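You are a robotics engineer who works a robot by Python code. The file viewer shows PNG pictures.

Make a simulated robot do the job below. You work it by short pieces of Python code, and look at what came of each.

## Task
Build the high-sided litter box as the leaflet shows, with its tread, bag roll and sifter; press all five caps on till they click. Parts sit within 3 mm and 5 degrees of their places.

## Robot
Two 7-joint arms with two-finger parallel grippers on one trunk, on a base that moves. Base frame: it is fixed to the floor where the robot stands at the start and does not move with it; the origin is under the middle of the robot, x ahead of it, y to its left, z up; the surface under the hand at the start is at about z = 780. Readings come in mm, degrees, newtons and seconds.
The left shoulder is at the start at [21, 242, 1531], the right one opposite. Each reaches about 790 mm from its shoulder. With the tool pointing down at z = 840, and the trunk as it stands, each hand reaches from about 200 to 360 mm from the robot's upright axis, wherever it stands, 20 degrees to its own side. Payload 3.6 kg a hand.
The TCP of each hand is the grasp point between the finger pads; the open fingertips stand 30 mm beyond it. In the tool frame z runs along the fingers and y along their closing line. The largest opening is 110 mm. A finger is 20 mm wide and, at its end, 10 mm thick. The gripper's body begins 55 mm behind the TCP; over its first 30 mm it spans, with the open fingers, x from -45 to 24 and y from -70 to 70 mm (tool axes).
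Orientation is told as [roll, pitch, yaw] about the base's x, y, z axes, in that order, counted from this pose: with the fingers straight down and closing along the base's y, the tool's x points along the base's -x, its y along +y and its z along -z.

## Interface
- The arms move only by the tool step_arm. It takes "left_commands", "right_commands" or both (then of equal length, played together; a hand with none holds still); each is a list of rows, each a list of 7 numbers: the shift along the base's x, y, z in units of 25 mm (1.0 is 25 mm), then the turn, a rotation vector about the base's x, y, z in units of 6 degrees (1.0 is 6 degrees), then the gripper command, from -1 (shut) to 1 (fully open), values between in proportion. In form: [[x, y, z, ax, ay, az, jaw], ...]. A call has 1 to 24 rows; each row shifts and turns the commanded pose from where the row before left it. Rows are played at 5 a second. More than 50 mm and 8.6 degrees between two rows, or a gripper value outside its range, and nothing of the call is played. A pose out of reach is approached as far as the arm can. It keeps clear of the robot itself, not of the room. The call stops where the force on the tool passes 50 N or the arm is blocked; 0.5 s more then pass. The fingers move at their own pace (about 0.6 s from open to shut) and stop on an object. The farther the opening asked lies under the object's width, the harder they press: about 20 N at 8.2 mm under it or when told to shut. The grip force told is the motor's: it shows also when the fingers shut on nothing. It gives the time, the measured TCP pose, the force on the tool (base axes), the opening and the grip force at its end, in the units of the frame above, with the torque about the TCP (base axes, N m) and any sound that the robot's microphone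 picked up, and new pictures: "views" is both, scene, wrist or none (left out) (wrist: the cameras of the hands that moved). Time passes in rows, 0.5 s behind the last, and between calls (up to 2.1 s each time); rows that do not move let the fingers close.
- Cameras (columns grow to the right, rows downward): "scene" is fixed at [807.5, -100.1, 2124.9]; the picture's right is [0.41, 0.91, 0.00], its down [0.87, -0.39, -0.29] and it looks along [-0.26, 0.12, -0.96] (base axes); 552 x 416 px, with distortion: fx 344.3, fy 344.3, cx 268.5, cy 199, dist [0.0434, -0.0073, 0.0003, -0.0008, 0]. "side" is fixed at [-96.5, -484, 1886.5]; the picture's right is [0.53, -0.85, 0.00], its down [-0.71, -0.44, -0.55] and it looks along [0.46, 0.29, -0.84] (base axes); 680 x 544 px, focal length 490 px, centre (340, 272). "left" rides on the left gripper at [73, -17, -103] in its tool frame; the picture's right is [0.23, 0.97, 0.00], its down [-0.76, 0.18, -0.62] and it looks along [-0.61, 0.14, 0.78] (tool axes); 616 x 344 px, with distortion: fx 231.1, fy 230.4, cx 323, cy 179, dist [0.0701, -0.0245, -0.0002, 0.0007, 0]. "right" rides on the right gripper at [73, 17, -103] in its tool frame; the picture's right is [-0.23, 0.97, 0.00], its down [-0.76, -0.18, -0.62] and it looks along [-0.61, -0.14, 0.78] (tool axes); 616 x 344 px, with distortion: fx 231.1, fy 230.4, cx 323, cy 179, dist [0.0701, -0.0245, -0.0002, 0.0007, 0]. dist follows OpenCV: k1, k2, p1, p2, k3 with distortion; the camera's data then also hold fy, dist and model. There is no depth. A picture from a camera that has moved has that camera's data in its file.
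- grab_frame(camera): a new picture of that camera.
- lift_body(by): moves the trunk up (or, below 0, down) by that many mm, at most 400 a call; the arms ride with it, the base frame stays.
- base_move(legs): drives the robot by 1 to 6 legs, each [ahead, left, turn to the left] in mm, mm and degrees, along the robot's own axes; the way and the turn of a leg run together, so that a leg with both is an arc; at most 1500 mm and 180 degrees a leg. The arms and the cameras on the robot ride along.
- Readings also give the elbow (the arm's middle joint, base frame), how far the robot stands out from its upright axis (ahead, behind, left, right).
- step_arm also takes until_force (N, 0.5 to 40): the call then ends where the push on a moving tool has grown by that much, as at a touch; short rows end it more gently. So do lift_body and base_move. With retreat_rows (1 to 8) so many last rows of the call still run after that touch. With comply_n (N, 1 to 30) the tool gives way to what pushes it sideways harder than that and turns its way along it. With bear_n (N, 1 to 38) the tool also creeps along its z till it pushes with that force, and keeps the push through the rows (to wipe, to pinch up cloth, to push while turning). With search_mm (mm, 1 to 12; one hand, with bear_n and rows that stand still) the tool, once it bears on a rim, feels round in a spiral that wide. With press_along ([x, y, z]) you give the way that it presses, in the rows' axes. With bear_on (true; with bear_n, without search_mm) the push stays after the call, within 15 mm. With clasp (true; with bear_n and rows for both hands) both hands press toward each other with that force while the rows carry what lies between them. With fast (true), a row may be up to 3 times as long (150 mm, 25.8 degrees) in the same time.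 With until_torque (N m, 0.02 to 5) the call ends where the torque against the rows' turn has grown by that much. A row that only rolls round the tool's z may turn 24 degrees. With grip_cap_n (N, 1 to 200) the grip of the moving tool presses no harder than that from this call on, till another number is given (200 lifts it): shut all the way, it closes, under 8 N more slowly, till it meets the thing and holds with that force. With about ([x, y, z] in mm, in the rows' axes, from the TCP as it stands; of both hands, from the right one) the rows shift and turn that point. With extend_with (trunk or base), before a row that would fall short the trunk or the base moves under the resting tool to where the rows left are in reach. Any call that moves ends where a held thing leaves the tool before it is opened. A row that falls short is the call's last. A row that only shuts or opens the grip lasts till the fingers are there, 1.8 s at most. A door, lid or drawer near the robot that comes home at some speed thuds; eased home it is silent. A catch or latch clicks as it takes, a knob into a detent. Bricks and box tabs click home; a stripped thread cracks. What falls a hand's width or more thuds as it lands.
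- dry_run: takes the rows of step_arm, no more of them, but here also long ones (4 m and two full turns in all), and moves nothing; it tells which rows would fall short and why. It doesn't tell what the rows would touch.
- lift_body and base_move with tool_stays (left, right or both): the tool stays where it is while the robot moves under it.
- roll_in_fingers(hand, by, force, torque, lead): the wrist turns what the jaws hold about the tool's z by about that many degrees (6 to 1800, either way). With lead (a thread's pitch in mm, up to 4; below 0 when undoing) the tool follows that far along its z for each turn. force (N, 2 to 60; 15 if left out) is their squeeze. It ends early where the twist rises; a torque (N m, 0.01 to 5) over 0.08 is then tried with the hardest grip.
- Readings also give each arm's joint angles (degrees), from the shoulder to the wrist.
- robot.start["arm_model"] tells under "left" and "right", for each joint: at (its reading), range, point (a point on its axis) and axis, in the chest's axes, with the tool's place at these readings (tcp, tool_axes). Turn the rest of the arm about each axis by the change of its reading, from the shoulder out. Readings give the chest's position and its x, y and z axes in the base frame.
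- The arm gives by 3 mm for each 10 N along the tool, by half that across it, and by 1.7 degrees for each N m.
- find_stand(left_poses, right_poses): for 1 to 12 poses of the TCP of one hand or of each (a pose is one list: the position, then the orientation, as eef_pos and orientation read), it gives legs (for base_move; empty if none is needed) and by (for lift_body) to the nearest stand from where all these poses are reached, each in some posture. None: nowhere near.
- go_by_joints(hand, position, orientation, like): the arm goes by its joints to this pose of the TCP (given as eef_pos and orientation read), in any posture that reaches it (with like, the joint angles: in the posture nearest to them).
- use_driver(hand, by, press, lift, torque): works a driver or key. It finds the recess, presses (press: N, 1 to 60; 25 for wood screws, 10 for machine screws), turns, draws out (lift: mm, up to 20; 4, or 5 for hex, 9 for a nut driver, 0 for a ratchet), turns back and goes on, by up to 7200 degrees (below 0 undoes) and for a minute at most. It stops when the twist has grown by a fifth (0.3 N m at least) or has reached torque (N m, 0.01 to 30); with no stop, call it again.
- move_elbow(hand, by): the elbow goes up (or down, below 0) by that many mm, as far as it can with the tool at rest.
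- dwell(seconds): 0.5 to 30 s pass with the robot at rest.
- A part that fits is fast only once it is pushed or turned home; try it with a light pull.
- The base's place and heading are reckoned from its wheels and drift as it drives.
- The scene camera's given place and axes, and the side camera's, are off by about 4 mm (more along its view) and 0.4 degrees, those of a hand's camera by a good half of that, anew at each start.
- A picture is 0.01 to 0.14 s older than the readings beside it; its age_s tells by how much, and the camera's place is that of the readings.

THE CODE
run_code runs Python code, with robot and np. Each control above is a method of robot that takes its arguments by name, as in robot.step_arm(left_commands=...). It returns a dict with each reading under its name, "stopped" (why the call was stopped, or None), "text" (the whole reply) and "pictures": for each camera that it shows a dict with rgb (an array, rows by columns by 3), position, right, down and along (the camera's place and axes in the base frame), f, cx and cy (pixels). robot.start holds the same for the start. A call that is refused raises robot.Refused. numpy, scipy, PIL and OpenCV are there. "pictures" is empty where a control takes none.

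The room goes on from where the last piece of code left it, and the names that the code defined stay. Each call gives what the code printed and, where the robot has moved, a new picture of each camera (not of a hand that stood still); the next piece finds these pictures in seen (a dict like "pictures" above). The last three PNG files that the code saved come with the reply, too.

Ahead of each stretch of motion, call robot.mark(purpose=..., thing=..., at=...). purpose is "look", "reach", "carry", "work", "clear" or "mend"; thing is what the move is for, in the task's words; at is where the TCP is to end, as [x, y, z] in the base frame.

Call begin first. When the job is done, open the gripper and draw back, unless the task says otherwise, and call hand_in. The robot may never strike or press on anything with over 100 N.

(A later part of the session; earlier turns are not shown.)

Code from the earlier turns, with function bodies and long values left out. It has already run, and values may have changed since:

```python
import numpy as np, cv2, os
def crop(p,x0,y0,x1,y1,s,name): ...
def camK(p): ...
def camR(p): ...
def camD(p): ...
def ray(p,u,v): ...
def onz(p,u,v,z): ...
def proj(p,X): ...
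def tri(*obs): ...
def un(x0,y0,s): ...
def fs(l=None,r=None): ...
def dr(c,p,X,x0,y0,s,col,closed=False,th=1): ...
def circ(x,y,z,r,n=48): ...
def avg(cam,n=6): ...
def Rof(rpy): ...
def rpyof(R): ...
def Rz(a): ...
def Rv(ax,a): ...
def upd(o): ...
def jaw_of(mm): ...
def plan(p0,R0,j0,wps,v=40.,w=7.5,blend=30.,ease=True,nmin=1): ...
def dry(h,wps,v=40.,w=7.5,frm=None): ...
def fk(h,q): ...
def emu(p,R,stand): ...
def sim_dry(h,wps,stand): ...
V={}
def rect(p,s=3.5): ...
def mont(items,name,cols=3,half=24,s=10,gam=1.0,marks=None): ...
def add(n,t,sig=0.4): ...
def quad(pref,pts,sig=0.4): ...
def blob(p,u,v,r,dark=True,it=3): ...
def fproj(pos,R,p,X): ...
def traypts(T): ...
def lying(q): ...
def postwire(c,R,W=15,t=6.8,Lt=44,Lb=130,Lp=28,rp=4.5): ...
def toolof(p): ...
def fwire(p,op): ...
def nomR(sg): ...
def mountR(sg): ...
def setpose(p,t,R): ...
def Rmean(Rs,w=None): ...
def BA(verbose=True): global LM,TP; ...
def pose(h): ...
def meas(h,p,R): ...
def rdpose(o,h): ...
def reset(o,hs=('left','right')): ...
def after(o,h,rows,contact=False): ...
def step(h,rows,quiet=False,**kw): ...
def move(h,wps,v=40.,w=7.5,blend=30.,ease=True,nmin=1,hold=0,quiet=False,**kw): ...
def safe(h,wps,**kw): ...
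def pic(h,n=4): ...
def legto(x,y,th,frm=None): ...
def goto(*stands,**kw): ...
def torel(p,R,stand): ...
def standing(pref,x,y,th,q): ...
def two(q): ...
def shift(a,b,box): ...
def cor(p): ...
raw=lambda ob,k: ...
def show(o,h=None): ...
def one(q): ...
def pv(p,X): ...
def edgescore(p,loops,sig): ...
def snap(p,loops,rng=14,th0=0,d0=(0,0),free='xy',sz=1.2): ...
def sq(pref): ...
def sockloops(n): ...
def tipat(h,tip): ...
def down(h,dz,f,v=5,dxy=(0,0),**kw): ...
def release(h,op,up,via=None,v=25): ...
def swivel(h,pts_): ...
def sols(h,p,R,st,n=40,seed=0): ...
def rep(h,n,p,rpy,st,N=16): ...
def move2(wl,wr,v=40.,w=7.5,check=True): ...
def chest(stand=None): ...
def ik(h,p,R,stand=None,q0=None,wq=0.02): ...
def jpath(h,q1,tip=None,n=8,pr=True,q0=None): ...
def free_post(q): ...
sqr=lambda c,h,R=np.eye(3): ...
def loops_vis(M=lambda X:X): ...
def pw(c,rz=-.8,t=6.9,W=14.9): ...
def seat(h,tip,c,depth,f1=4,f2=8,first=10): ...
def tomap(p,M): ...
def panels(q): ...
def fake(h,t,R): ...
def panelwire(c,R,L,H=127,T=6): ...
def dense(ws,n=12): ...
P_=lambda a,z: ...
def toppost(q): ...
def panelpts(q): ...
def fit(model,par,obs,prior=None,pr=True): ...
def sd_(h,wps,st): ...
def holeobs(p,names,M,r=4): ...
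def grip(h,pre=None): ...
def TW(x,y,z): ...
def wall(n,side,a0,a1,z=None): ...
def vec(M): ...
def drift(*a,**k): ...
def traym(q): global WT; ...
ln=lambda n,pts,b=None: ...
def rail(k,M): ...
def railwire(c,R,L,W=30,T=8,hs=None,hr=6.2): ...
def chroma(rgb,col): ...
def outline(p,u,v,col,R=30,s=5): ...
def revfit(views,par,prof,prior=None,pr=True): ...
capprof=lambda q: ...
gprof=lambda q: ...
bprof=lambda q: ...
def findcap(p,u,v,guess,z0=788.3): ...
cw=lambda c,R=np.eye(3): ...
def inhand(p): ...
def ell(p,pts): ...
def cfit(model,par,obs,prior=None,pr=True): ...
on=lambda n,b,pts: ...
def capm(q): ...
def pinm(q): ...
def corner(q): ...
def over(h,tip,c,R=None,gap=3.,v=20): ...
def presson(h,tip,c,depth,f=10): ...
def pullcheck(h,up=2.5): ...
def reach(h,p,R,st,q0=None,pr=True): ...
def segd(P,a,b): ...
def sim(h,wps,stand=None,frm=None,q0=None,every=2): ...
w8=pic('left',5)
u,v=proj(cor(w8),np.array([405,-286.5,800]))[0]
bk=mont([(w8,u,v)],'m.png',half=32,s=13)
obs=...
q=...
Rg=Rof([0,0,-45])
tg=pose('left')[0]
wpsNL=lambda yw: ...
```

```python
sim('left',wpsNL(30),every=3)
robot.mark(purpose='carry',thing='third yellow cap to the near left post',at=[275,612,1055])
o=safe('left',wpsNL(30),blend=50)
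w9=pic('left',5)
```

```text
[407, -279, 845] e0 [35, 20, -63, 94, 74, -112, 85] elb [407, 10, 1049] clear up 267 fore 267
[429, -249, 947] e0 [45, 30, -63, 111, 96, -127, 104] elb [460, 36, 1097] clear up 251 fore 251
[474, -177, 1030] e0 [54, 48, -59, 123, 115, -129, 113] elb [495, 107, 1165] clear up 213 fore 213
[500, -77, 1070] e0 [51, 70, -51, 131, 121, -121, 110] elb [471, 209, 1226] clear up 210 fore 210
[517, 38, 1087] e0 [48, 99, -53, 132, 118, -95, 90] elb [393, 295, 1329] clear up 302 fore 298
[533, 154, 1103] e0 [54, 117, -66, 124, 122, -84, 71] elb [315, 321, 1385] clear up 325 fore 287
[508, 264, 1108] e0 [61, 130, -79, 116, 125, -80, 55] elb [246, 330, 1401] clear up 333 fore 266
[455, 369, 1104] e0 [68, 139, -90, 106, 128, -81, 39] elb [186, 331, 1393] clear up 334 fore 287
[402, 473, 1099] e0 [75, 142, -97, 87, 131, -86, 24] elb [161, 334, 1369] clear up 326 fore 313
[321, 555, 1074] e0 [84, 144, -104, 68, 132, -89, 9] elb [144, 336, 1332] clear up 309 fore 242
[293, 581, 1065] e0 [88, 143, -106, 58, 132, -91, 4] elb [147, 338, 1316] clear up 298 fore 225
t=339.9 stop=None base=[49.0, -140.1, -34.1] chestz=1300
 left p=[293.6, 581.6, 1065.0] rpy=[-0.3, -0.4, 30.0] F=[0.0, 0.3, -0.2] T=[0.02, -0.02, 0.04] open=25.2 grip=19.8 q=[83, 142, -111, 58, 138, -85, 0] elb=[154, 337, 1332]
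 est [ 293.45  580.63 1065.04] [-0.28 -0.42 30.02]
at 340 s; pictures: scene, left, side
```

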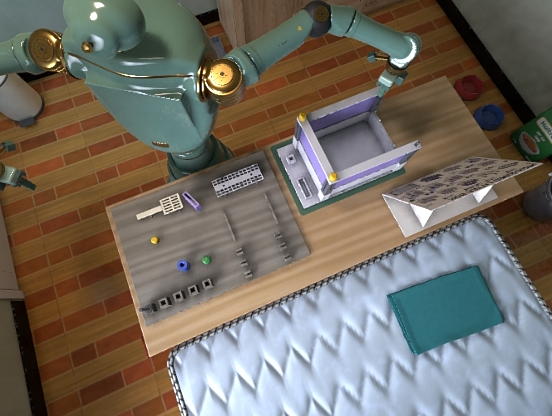

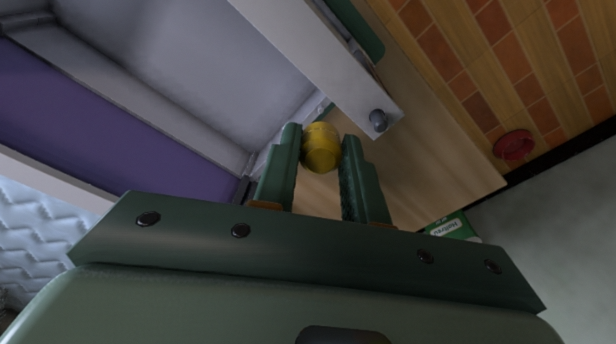

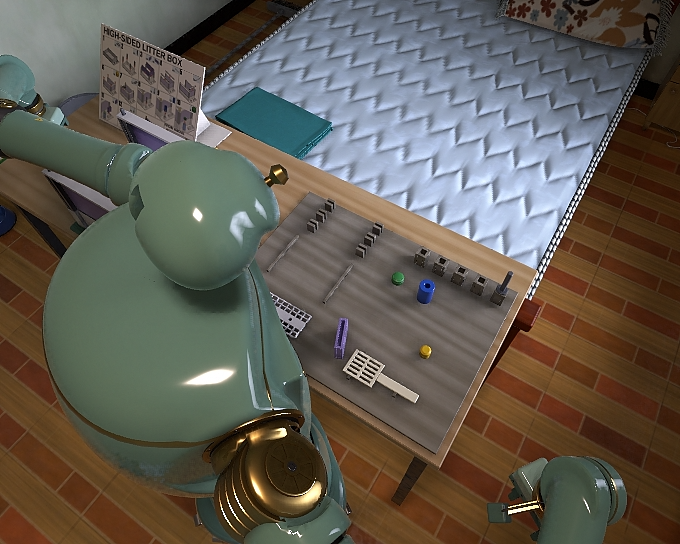

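```python
w9=pic('left',12)
bk=mont([(w9,379,120),(w9,321,147)],'m.png',half=32,s=12,cols=2,gam=.8)
```

```text
at 340 s; pictures: m.png
```

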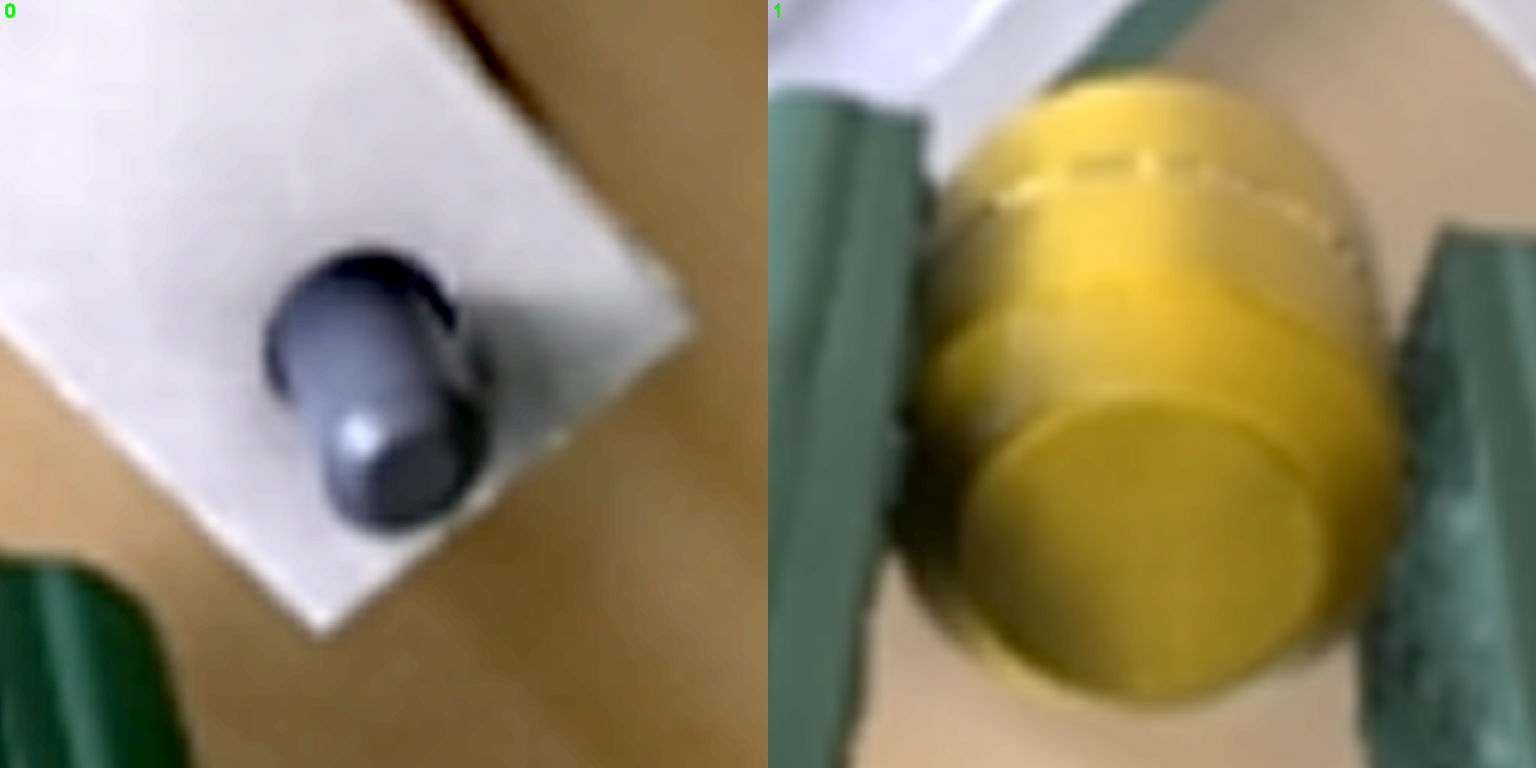

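```python
t,R=pose('left')
obsP=on('sh',bk,[(322,470),(345,512),(390,534),(445,520),(480,470),(490,425)])+on('hole',bk,[(283,345),(305,295),(355,277),(405,300)])
qp=cfit(pinm,dict(x=275,y=612,z=1016.2,h=19.7),obsP,dict(z=(1016.2,.5),h=(19.7,.3)))
obs=on('top',bk,[(1155,398),(1275,445),(1325,545),(1270,660),(1140,700),(1015,655),(963,550),(1030,440)])+on('ring',bk,[(895,540),(965,655),(1140,714),(1350,625),(1402,480),(1150,276),(990,325),(1320,335)])+on('bot',bk,[(1140,70),(1010,118),(955,180),(1270,112),(1350,210)])
qc_=cfit(capm,dict(x=t[0],y=t[1],z0=t[2]-35.5,H=25.4,r=8.8,R=12.8,ch=4),obs,dict(z0=(t[2]-35.5,.4),H=(25.4,.4),R=(12.8,.2),ch=(4,.5)))
capin=R.T@(np.array([qc_['x'],qc_['y'],qc_['z0']])-t);print(capin)
cA=bk(692,322);cB=bk(322,635)
A=onz(cor(w9),cA[1],cA[2],996.5);B=onz(cor(w9),cB[1],cB[2],996.5);print(A,B,np.linalg.norm(A-B),(A+B)/2)
```

```text
{'x': '264.63±0.25', 'y': '610.97±0.42', 'z': '1015.90±0.62', 'h': '19.20±0.66'} res [-0.0, -0.7, -0.4, -0.3, -0.8, -0.0, -0.5, -0.3, -0.9, -1.8]
{'x': '294.87±0.24', 'y': '580.94±0.22', 'z0': '1029.51±0.39', 'H': '25.52±0.32', 'r': '8.79±0.11', 'R': '12.78±0.11', 'ch': '4.11±0.28'} res [0.2, 0.1, -0.1, 0.1, 0.0, 0.1, -0.0, -0.5, -0.2, 0.3, 0.1, -0.2, -0.0, 0.3, -0.2, 0.2, 0.8, 0.2, -0.3, -0.1, -1.0]
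[-1.1   0.3  35.49]
[249.63 625.71 996.5 ] [279.66 626.18 996.5 ] 30.035030581349577 [264.65 625.95 996.5 ]
at 340 s; pictures: none, as the robot has not moved
```

```python
pin=np.array([264.7,611.0,1016.2])
o=over('left',capin,pin,Rof([0,0,30]))
robot.mark(purpose='work',thing='third yellow cap onto the near left post pin',at=[264,611,1042])
o=presson('left',capin,pin,18)
```

```text
off [ 0.32 -0.61 -2.97]
t=342.9 stop=stopped in row 7 (left hand): the force on the tool changed by as much as was asked; the commanded pose now li base=[49.0, -140.1, -34.1] chestz=1300
 left p=[262.6, 610.6, 1040.6] rpy=[0.1, 0.0, 30.0] F=[-0.7, 0.3, 3.0] T=[0.0, -0.01, 0.04] open=25.2 grip=20.3 q=[92, 138, -114, 41, 137, -89, -9] elb=[173, 342, 1298]
 extra {'heard': 'snap'}
 est [ 262.61  610.6  1040.55] [ 0.1  0.  30. ]
tip [ 263.38  611.46 1005.06] heard snap
at 343 s; pictures: scene, left, side
```

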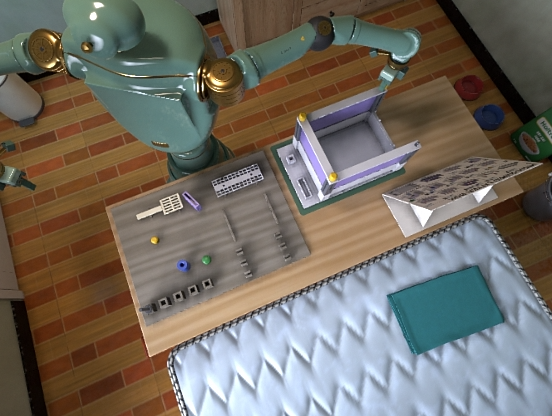

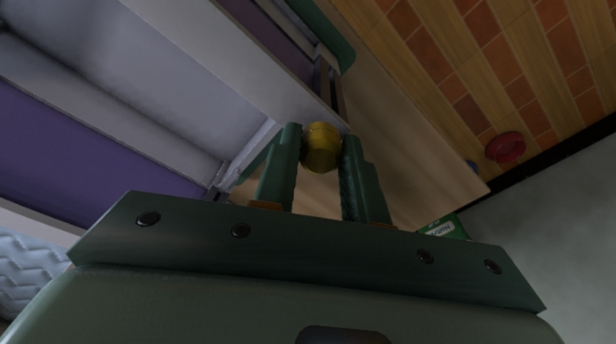

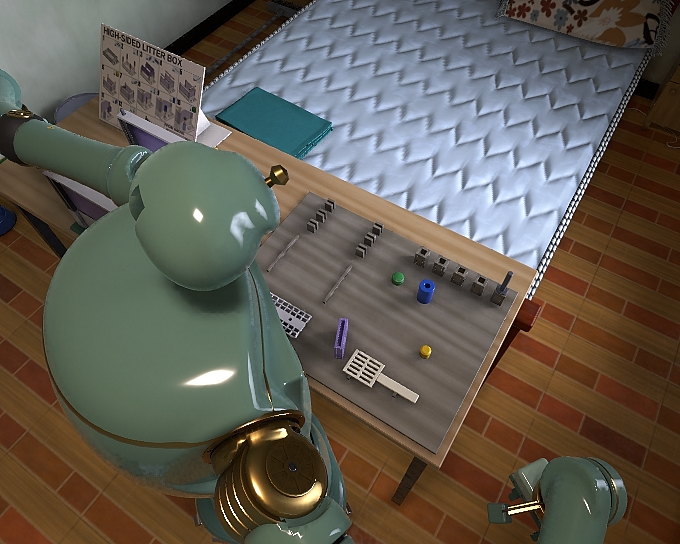

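```python
t,R=pose('left')
o=move('left',[(t+[0,0,3],R,None)],v=1.5,ease=False,until_force=5,hold=2,quiet=True)
print('pull',o.get('left_mean force'),o['left_eef_pos'],o['stopped'],o.get('heard'))
o=down('left',9,12,v=3);print(tipat('left',capin))
w10=pic('left',8)
bk=mont([(w9,321,147),(w10,321,147)],'m.png',half=36,s=10,cols=2,gam=.8)
```

```text
pull [-0.12, 0.18, -1.14] [263.8, 610.6, 1042.1] None None
t=345.9 stop=stopped in row 3 (left hand): the force on the tool changed by as much as was asked; the commanded pose now li base=[49.0, -140.1, -34.1] chestz=1300
 left p=[264.2, 608.3, 1041.8] rpy=[0.1, 0.0, 30.0] F=[-0.4, -0.4, 3.6] T=[-0.02, -0.02, 0.02] open=25.2 grip=20.2 q=[92, 138, -114, 41, 136, -89, -9] elb=[170, 344, 1295]
 est [ 264.2   608.31 1041.77] [ 0.1  0.  30. ]
[ 264.97  609.17 1006.28]
at 346 s; pictures: scene, side, m.png
```

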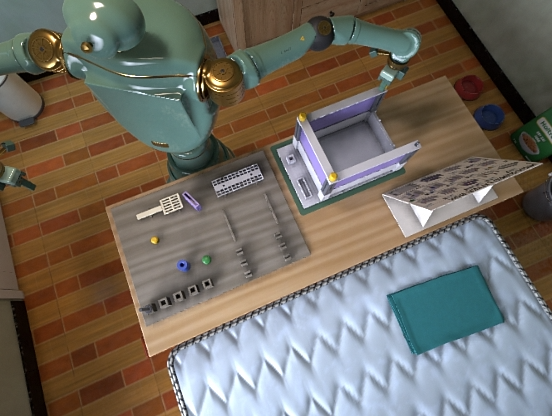

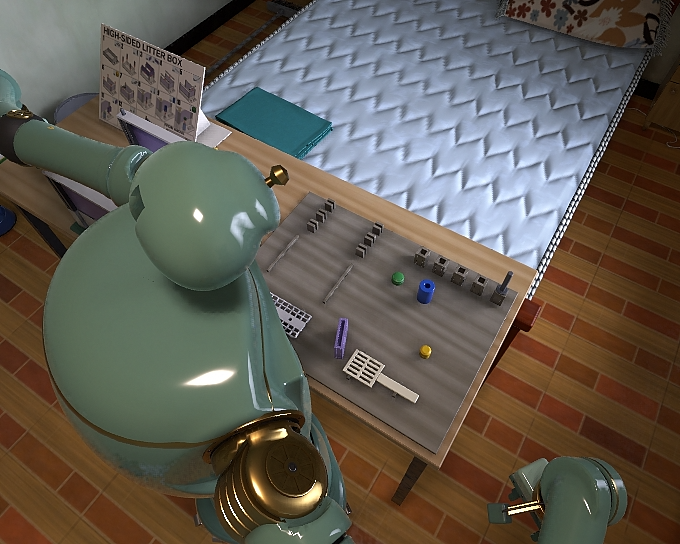

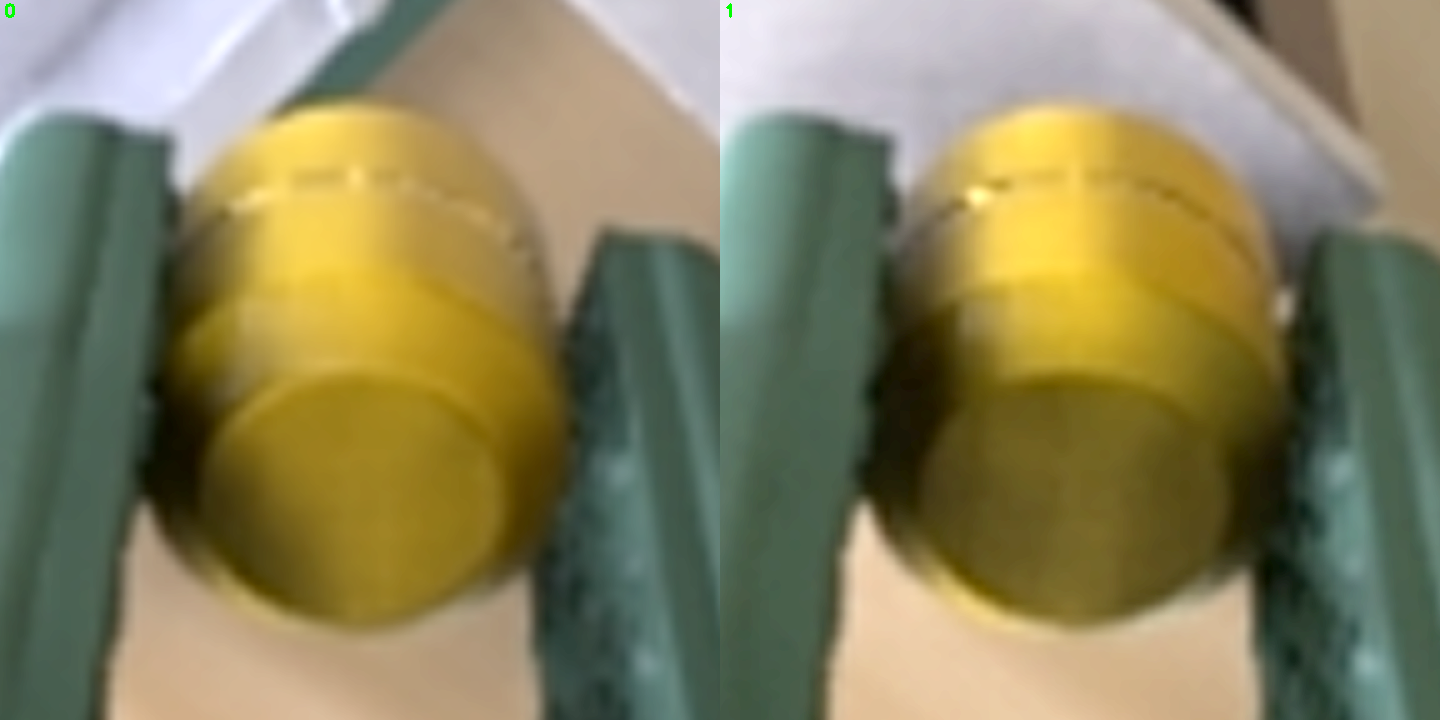

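```python
robot.mark(purpose='clear',thing='third yellow cap on the near left post',at=[264,609,1075])
release('left',50,0)
t,R=pose('left')
robot.mark(purpose='reach',thing='fourth yellow cap',at=[423,-394,823])
o=safe('left',[(t+[0,0,36],R,None),([400,480,1105],Rof([0,0,22]),None),([540,200,1110],Rof([0,0,5]),None),([490,-200,1050],Rof([0,0,-30]),jaw_of(55)),([422,-394,872],Rof([0,0,-45]),None)],blend=30)
w11=pic('left',8)
u,v=proj(cor(w11),np.array([423,-394.4,800]))[0];print(u,v)
bk=mont([(w11,u,v)],'m.png',half=32,s=13)
```

```text
t=354.9 stop=None base=[49.0, -140.1, -34.1] chestz=1301
 left p=[422.6, -394.3, 872.7] rpy=[0.1, -0.1, -44.6] F=[-0.6, 0.2, -0.1] T=[0.01, 0.0, 0.02] open=54.7 grip=0.1 q=[45, 1, -59, 69, 72, -113, 79] elb=[388, -106, 1073]
 est [ 422.97 -394.38  872.63] [  0.1  -0.1 -44.6]
320.408625905752 114.1220445164659
at 355 s; pictures: scene, left, side, m.png
```

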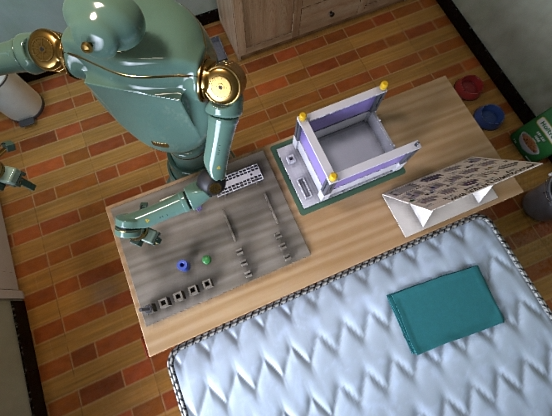

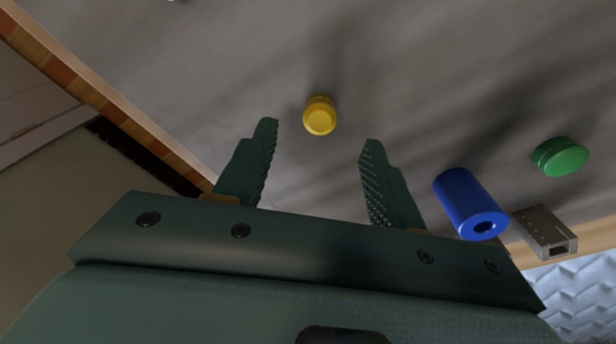

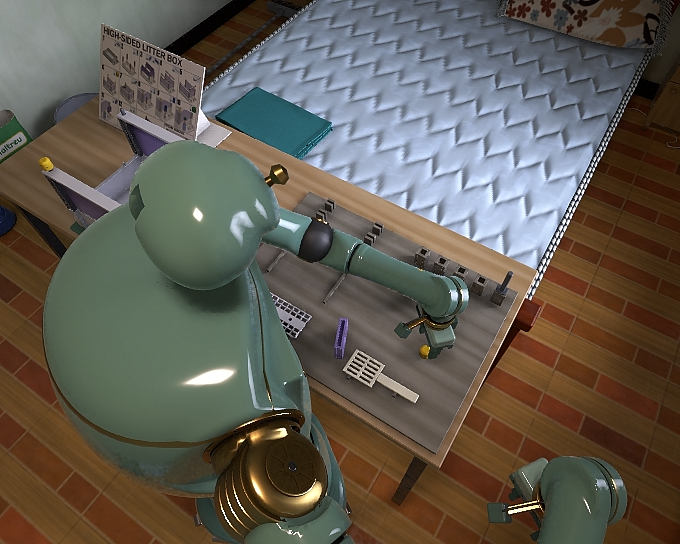

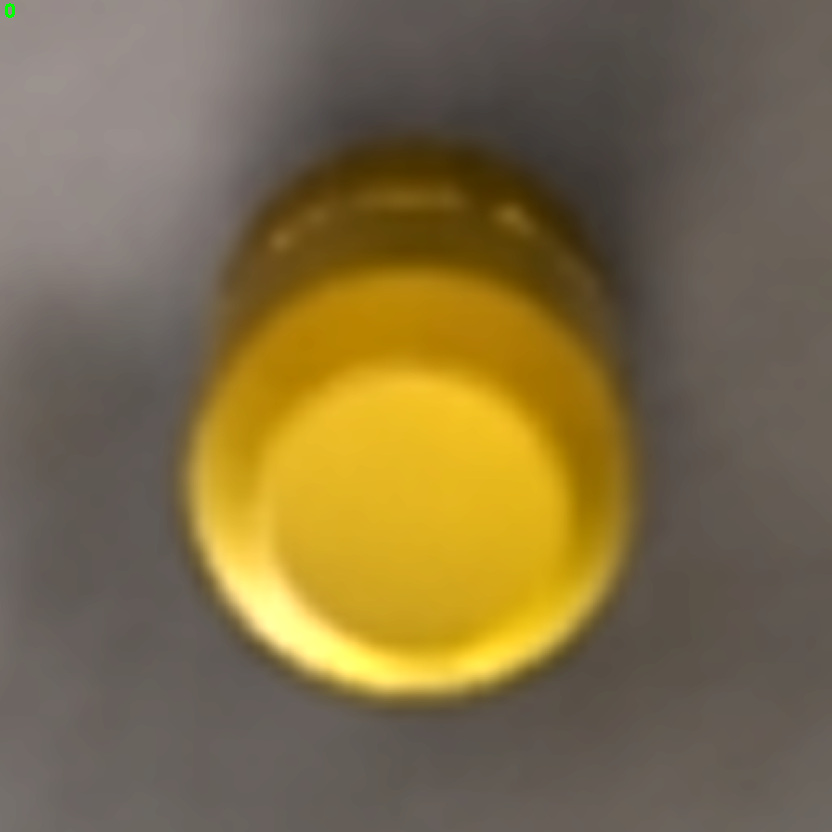

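```python
obs=on('top',bk,[(415,365),(530,410),(574,510),(530,612),(415,653),(305,612),(262,510),(305,405)])+on('ring',bk,[(185,490),(240,628),(415,702),(580,632),(636,480),(415,266),(272,318),(562,322)])+on('bot',bk,[(415,135),(272,195),(555,200)])
q=cfit(capm,dict(x=423,y=-394,z0=787.5,H=25.4,r=8.5,R=12.7,ch=4),obs,dict(z0=(787.5,.4),H=(25.4,.4),R=(12.75,.2),ch=(4.,.5)))
assert abs(q['x']-423)<4 and abs(q['y']+394)<4
c=np.array([q['x'],q['y'],0])+Rz(-45)@[0.7,0,0]
o=move('left',[(c+[0,0,845],Rg,jaw_of(46)),(c+[0,0,823],Rg,jaw_of(40))],v=20,until_force=8,quiet=True)
o=grip('left',32)
tg=pose('left')[0]
T1=(30,10,-15)
pa,Ra=torel(np.array([522,520,1095.]),Rof([0,0,10]),T1);print(pa,rpyof(Ra))
wps=[(tg+[5,0,90],Rg,None),([500,-180,1060],Rof([0,0,-30]),None),(pa,Ra,None)]
dry('left',wps+[(*torel(np.array([522,604,1055.]),Rof([0,0,10]),T1),None),(*torel(np.array([522,604,1038.]),Rof([0,0,10]),T1),None)])
sim('left',wps,every=3)
```

```text
{'x': '422.73±0.24', 'y': '-395.08±0.20', 'z0': '787.52±0.40', 'H': '25.25±0.39', 'r': '8.92±0.14', 'R': '13.05±0.14', 'ch': '3.14±0.55'} res [0.1, 0.2, 0.3, 0.0, -0.5, -0.2, -0.3, 0.1, 0.4, 0.6, 0.4, 0.2, -0.3, 0.3, -0.0, 0.1, -0.0, -0.2, -0.6]
t=359.1 stop=None base=[49.0, -140.1, -34.1] chestz=1300
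 left p=[423.9, -394.5, 821.8] rpy=[0.2, 0.2, -45.1] F=[0.32, -0.09, 0.01] T=[-0.03, -0.04, -0.03] open=24.7 grip=19.6 q=[44, -2, -61, 57, 65, -100, 70] elb=[377, -118, 1071]
 est [ 423.31 -395.36  822.53] [  0.08   0.08 -45.04]
[ 680.8   180.83 1095.  ] [ 0.   0.  -9.1]
24 every row is in reach
[425, -395, 844] e0 [45, -1, -60, 62, 67, -105, 73] elb [383, -112, 1074] clear up 347 fore 391
[441, -356, 939] e0 [48, 10, -57, 86, 88, -129, 95] elb [426, -71, 1086] clear up 338 fore 353
[472, -263, 1003] e0 [53, 30, -58, 107, 109, -136, 112] elb [482, 18, 1125] clear up 272 fore 272
[506, -168, 1060] e0 [56, 49, -54, 120, 122, -135, 115] elb [500, 112, 1178] clear up 217 fore 217
[558, -63, 1071] e0 [45, 68, -41, 120, 122, -126, 99] elb [469, 208, 1213] clear up 199 fore 199
[611, 41, 1081] e0 [35, 86, -34, 111, 120, -108, 75] elb [431, 268, 1278] clear up 262 fore 255
[663, 146, 1092] e0 [34, 94, -38, 93, 124, -99, 54] elb [411, 284, 1317] clear up 299 fore 273
[681, 181, 1095] e0 [35, 94, -38, 85, 125, -100, 49] elb [412, 283, 1316] clear up 298 fore 272
at 359 s; pictures: scene, left, side
```

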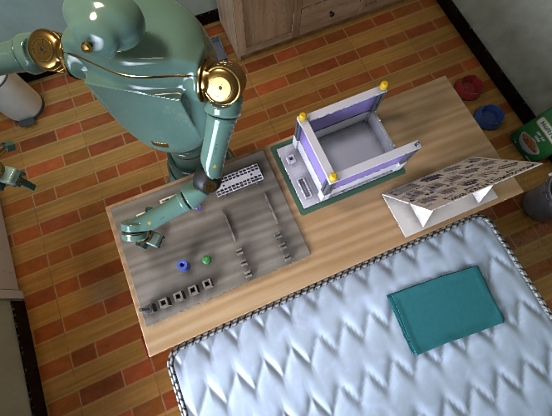

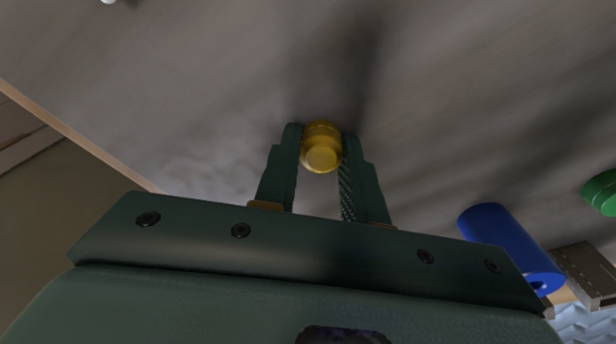

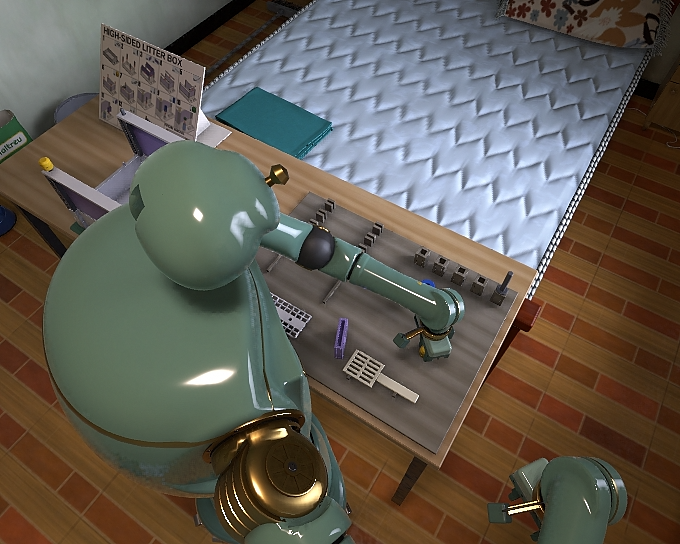

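```python
robot.mark(purpose='carry',thing='fourth yellow cap to the far left post',at=[522,604,1055])
o=safe('left',wps,blend=50,quiet=True)
o=goto(T1)
o=safe('left',[(np.array([519,606,1066])+Rz(10)@[0,-38,0],Rof([0,0,10]),None)])
w12=pic('left',12)
u,v=proj(cor(w12),np.array([519,606,1008]))[0];print(u,v)
bk=mont([(w12,u,v),(w12,321,147)],'m.png',half=32,s=12,cols=2,gam=.8)
```

```text
t=365.7 stop=None base=[31.5, 5.4, -15.0] chestz=1300
 left p=[524.6, 513.7, 1095.5] rpy=[-0.1, 0.1, 9.7] F=[-0.4, 0.8, -0.2] T=[0.01, -0.03, -0.01] open=24.7 grip=20.7 q=[19, 97, -26, 85, 127, -96, 46] elb=[239, 520, 1329]
 right p=[301.3, -466.6, 1060.3] rpy=[-0.1, 0.0, -15.4] F=[-0.1, -0.7, -0.6] T=[0.02, 0.04, 0.01] open=49.7 grip=0.1 q=[61, 76, -62, 116, 117, -110, 73] elb=[21, -549, 1252]
t=367.0 stop=None base=[31.6, 5.2, -15.1] chestz=1298
 left p=[524.2, 570.2, 1064.3] rpy=[0.1, 0.0, 10.2] F=[-0.5, 0.3, 0.4] T=[0.0, -0.03, 0.01] open=24.7 grip=20.0 q=[19, 93, -28, 72, 125, -94, 34] elb=[244, 521, 1310]
 est [ 524.87  569.43 1065.11] [ 0.06  0.   10.11]
367.71584558880375 133.74121809517956
at 367 s; pictures: scene, right, left, side, m.png
```

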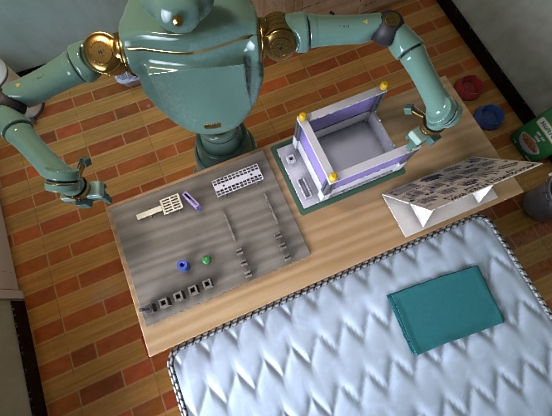

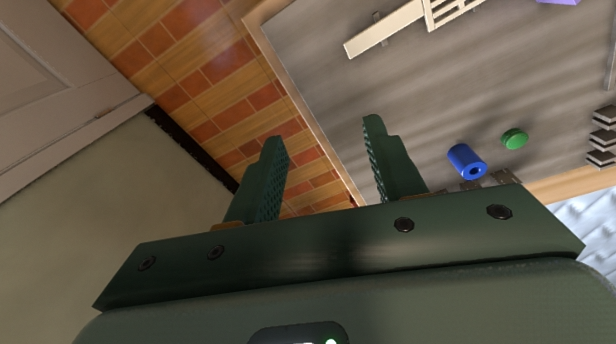

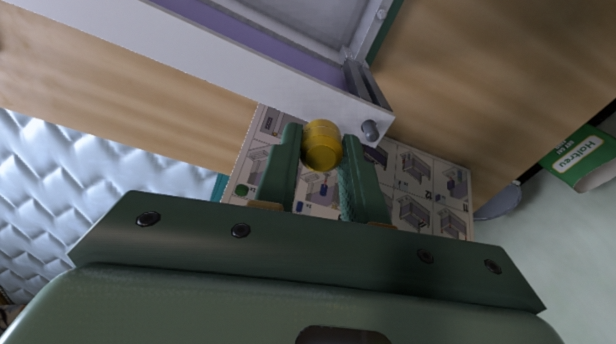

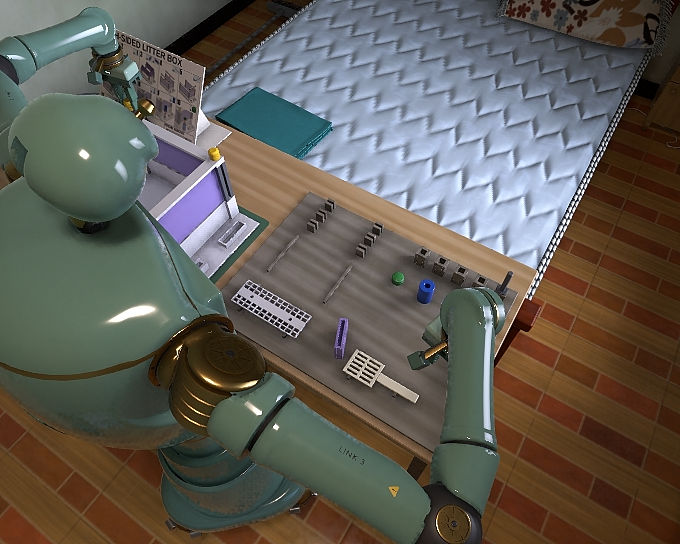

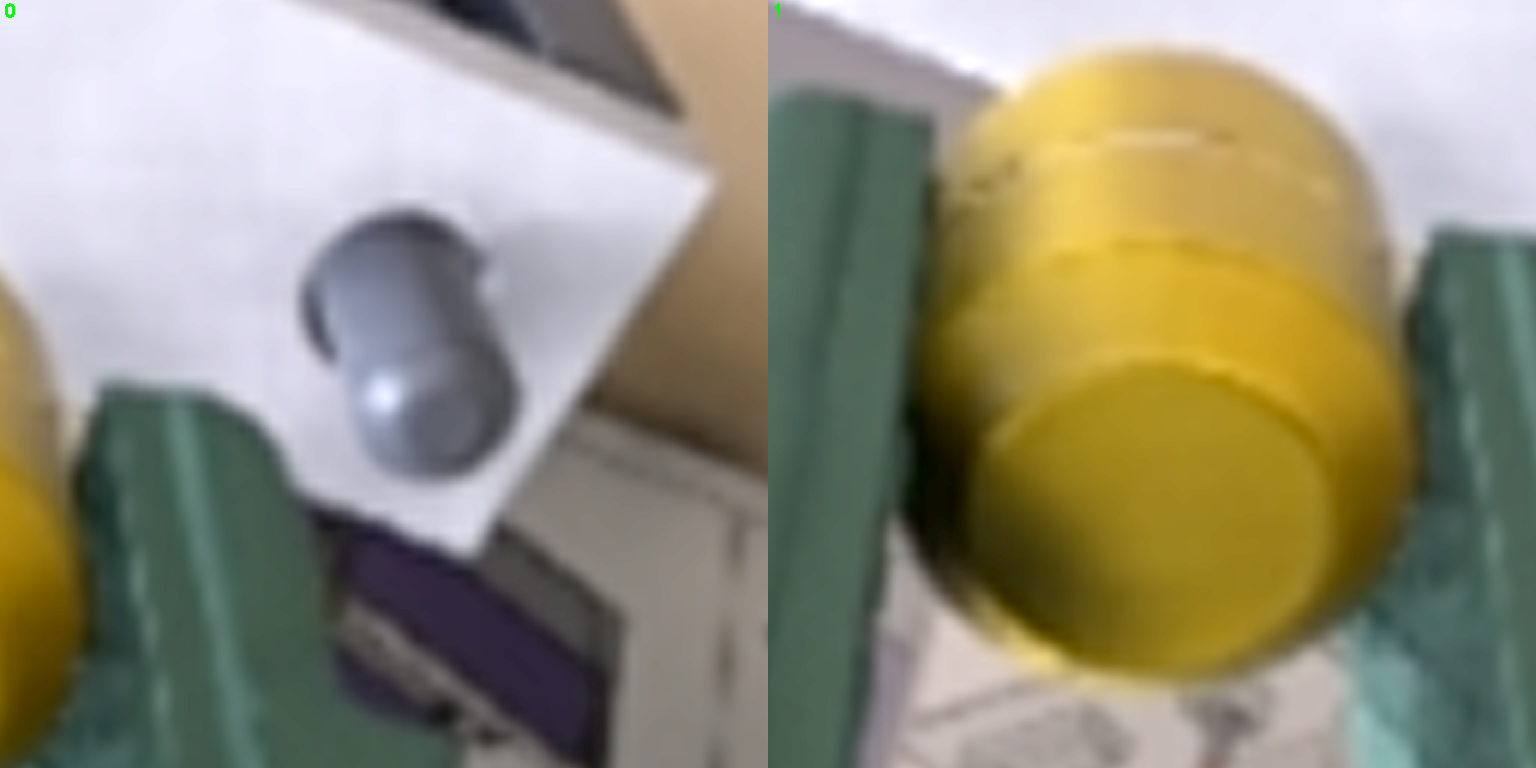

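```python
t,R=pose('left')
obsP=on('sh',bk,[(350,410),(372,455),(430,480),(485,462),(515,420),(519,380)])+on('hole',bk,[(320,295),(340,250),(390,228),(440,245)])
qp=cfit(pinm,dict(x=519,y=606,z=1016.2,h=19.7),obsP,dict(z=(1016.2,.5),h=(19.7,.3)))
obs=on('top',bk,[(1165,360),(1283,410),(1335,510),(1280,625),(1150,668),(1025,620),(972,510),(1040,402)])+on('ring',bk,[(898,505),(970,625),(1150,688),(1360,598),(1415,440),(1160,242),(1000,290),(1330,303)])+on('bot',bk,[(1150,44),(1015,92),(955,155),(1285,88),(1365,185)])
qc_=cfit(capm,dict(x=t[0],y=t[1],z0=t[2]-35.0,H=25.4,r=8.8,R=12.8,ch=4),obs,dict(z0=(t[2]-35.0,.5),H=(25.4,.4),R=(12.8,.15),ch=(4,.5)))
capin=R.T@(np.array([qc_['x'],qc_['y'],qc_['z0']])-t);print(capin)
cA=bk(717,182);cB=bk(470,560)
A=onz(cor(w12),cA[1],cA[2],996.5);B=onz(cor(w12),cB[1],cB[2],996.5);print(A,B,np.linalg.norm(A-B),(A+B)/2)
```

```text
{'x': '517.04±0.39', 'y': '607.36±0.34', 'z': '1015.98±0.57', 'h': '19.04±0.83'} res [0.4, -0.6, -0.5, -0.3, -0.2, 0.2, -0.3, -0.3, -0.8, -1.3]
{'x': '524.45±0.31', 'y': '569.93±0.15', 'z0': '1029.45±0.49', 'H': '25.23±0.33', 'r': '8.68±0.11', 'R': '12.75±0.10', 'ch': '3.87±0.27'} res [0.4, 0.0, -0.0, -0.0, 0.0, -0.2, 0.1, -0.3, -0.0, 0.2, 0.1, -0.2, 0.2, 0.2, -0.2, 0.0, 0.4, -0.1, -0.2, -0.2, -0.6]
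[ 0.81  0.2  35.1 ]
[502.94 622.82 996.5 ] [533.11 622.98 996.5 ] 30.174884340199494 [518.03 622.9  996.5 ]
at 367 s; pictures: none, as the robot has not moved
```

```python
pin=np.array([517.2,607.5,1016.2])
o=over('left',capin,pin,Rof([0,0,10]))
robot.mark(purpose='work',thing='fourth yellow cap onto the far left post pin',at=[518,608,1041])
o=presson('left',capin,pin,12)
if o.get('heard')=='snap':
    o=pullcheck('left');print(tipat('left',capin))
```

```text
off [-0.19  0.17 -3.09]
t=370.1 stop=stopped in row 6 (left hand): the force on the tool changed by as much as was asked; the commanded pose now li base=[31.6, 5.2, -15.1] chestz=1298
 left p=[517.4, 608.6, 1040.2] rpy=[0.1, 0.0, 10.2] F=[-0.1, 0.6, 1.6] T=[0.0, 0.02, 0.02] open=24.7 grip=20.1 q=[19, 90, -29, 63, 124, -92, 25] elb=[251, 518, 1292]
 extra {'heard': 'snap'}
 est [ 517.4   608.6  1040.17] [ 0.1  0.  10.2]
tip [ 516.56  608.71 1005.07] heard snap
pull [-0.28, 0.24, -1.17] [517.3, 609.2, 1040.6] None None
t=372.3 stop=stopped in row 2 (left hand): the force on the tool changed by as much as was asked; the commanded pose now li base=[31.6, 5.2, -15.1] chestz=1298
 left p=[517.4, 607.6, 1040.7] rpy=[0.1, 0.0, 10.2] F=[0.3, 0.2, 1.8] T=[0.01, 0.07, -0.01] open=24.7 grip=19.8 q=[19, 90, -29, 63, 124, -92, 25] elb=[248, 518, 1290]
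 est [ 517.4   607.61 1040.68] [ 0.1  0.  10.2]
[ 516.56  607.72 1005.58]
at 372 s; pictures: scene, left, side
```

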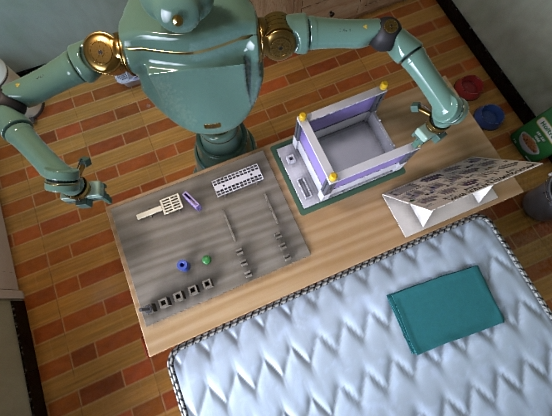

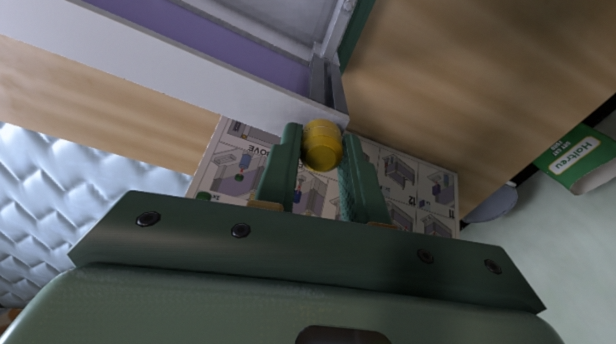

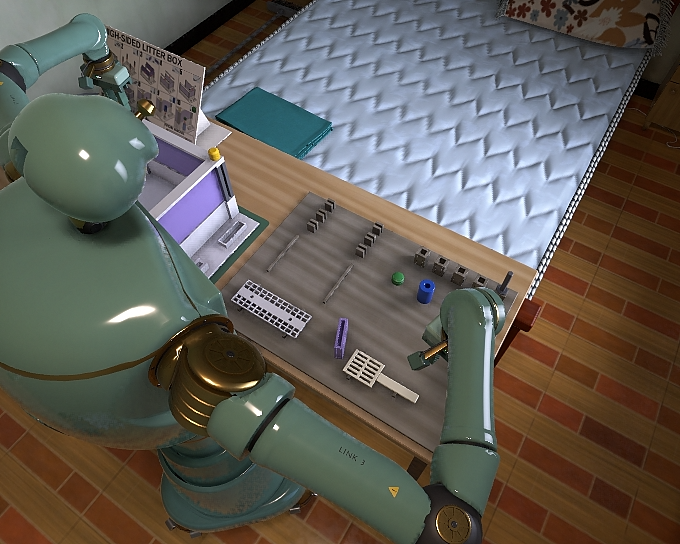

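```python
import os,glob
print(sorted(glob.glob('*.png'),key=os.path.getmtime))
print(list(V.keys()) if isinstance(V,dict) else len(V))
s2=pic('side',10); c2=pic('scene',10)
b1=mont([(s2,271,309)],'m1.png',half=48,s=10,gam=.9)
b2=mont([(c2,237,181)],'m2.png',half=34,s=14,gam=.9)
```

```text
['c.png', 'a.png', 'b.png', 'm1.png', 'm2.png', 'm.png']
['L1', 'R1', 'L2', 'L3', 'S3', 'D3', 'L4', 'L0', 'R0', 'S0', 'D0', 'a1', 'a2', 'a3', 'a4', 'a5', 'a6', 'a7', 'a8', 'b1', 'b2', 'b3', 'b4', 'r1', 'r2', 'r3', 'r4', 'r5', 'l5', 'l6', 'r6', 'l7', 'r7', 'l8', 'l9', 'l10', 'l11', 'r8', 'c1', 'c2', 'c3', 'c4', 'p1', 'p1l', 'p2', 'p3', 'p3l', 'p4l', 'p4', 'p5l', 'p6l', 'p6', 'q0', 'q1', 'q1l', 'q2', 'q3', 'q3l', 'q4', 'q4l', 's1', 's1l', 's3', 's3l', 's4', 's4l', 's5l', 't1', 't2', 't3', 't4', 't5', 't5l', 't6l', 'u1', 'u4', 'u5', 'u5l', 'u6l', 'v1', 'v5', 'v5l', 'v6l', 'w1', 'w1l', 'w2', 'w3', 'w3l', 'w4', 'w4l']
at 372 s; pictures: m1.png, m2.png
```

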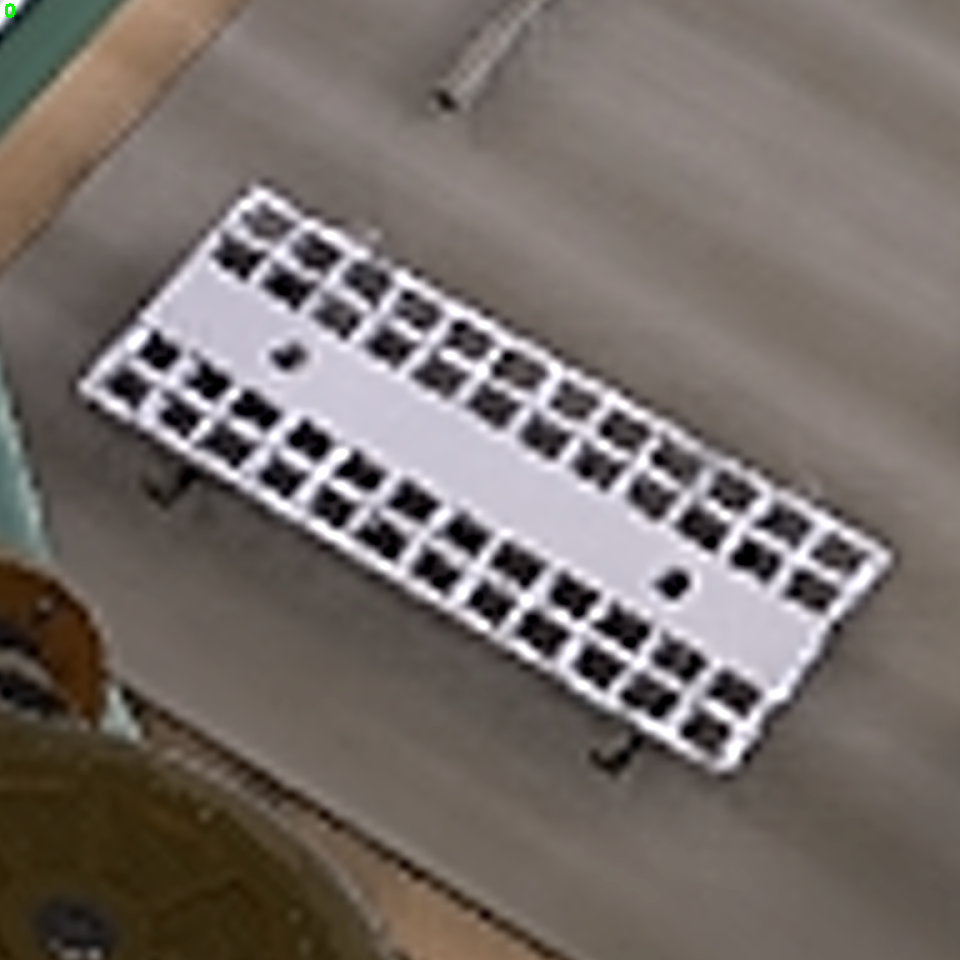

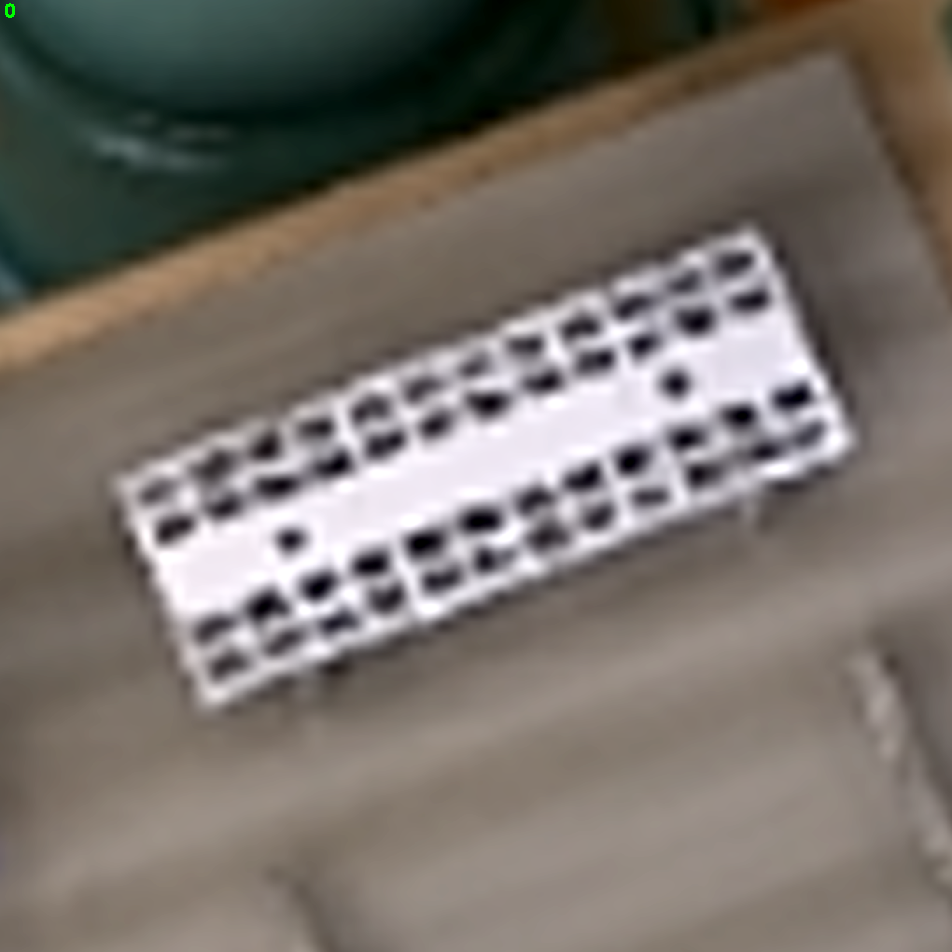

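```python
pairs={'FL':((255,183),(855,443)),'NL':((77,387),(755,228)),'NR':((728,775),(110,482)),'FR':((895,555),(205,712)),'hL':((289,355),(676,383)),'hR':((675,583),(289,540))}
TR={}
for k,(a,b) in pairs.items():
    A=b1(*a);B=b2(*b)
    r=tri((cor(A[0]),A[1],A[2]),(cor(B[0]),B[1],B[2]));TR[k]=r[0];print(k,r)
for xy in [(165,490),(610,758)]:
    A=b1(*xy);print(onz(cor(A[0]),A[1],A[2],792))
print(np.linalg.norm(TR['FL']-TR['NL']),np.linalg.norm(TR['FR']-TR['NR']),np.linalg.norm(TR['FL']-TR['FR']))
```

```text
FL (array([359.4,  81.7, 802.8]), [[-0.1, -0.0], [-0.1, 0.1]])
NL (array([286.2,  81.7, 804.3]), [[-0.1, -0.0], [-0.0, 0.0]])
NR (array([ 283.6, -120.7,  804.4]), [[-0.1, -0.0], [-0.0, 0.0]])
FR (array([ 357.4, -120.8,  798.8]), [[0.1, 0.0], [0.1, -0.1]])
hL (array([321.8,  41.2, 804.8]), [[-0.1, -0.0], [-0.0, 0.0]])
hR (array([320.4, -79.7, 803.1]), [[0.0, 0.0], [0.0, -0.0]])
[278.61  49.99 792.  ]
[276.61 -89.53 792.  ]
73.21536723939857 74.01222871931364 202.5493766961528
at 372 s; pictures: none, as the robot has not moved
```

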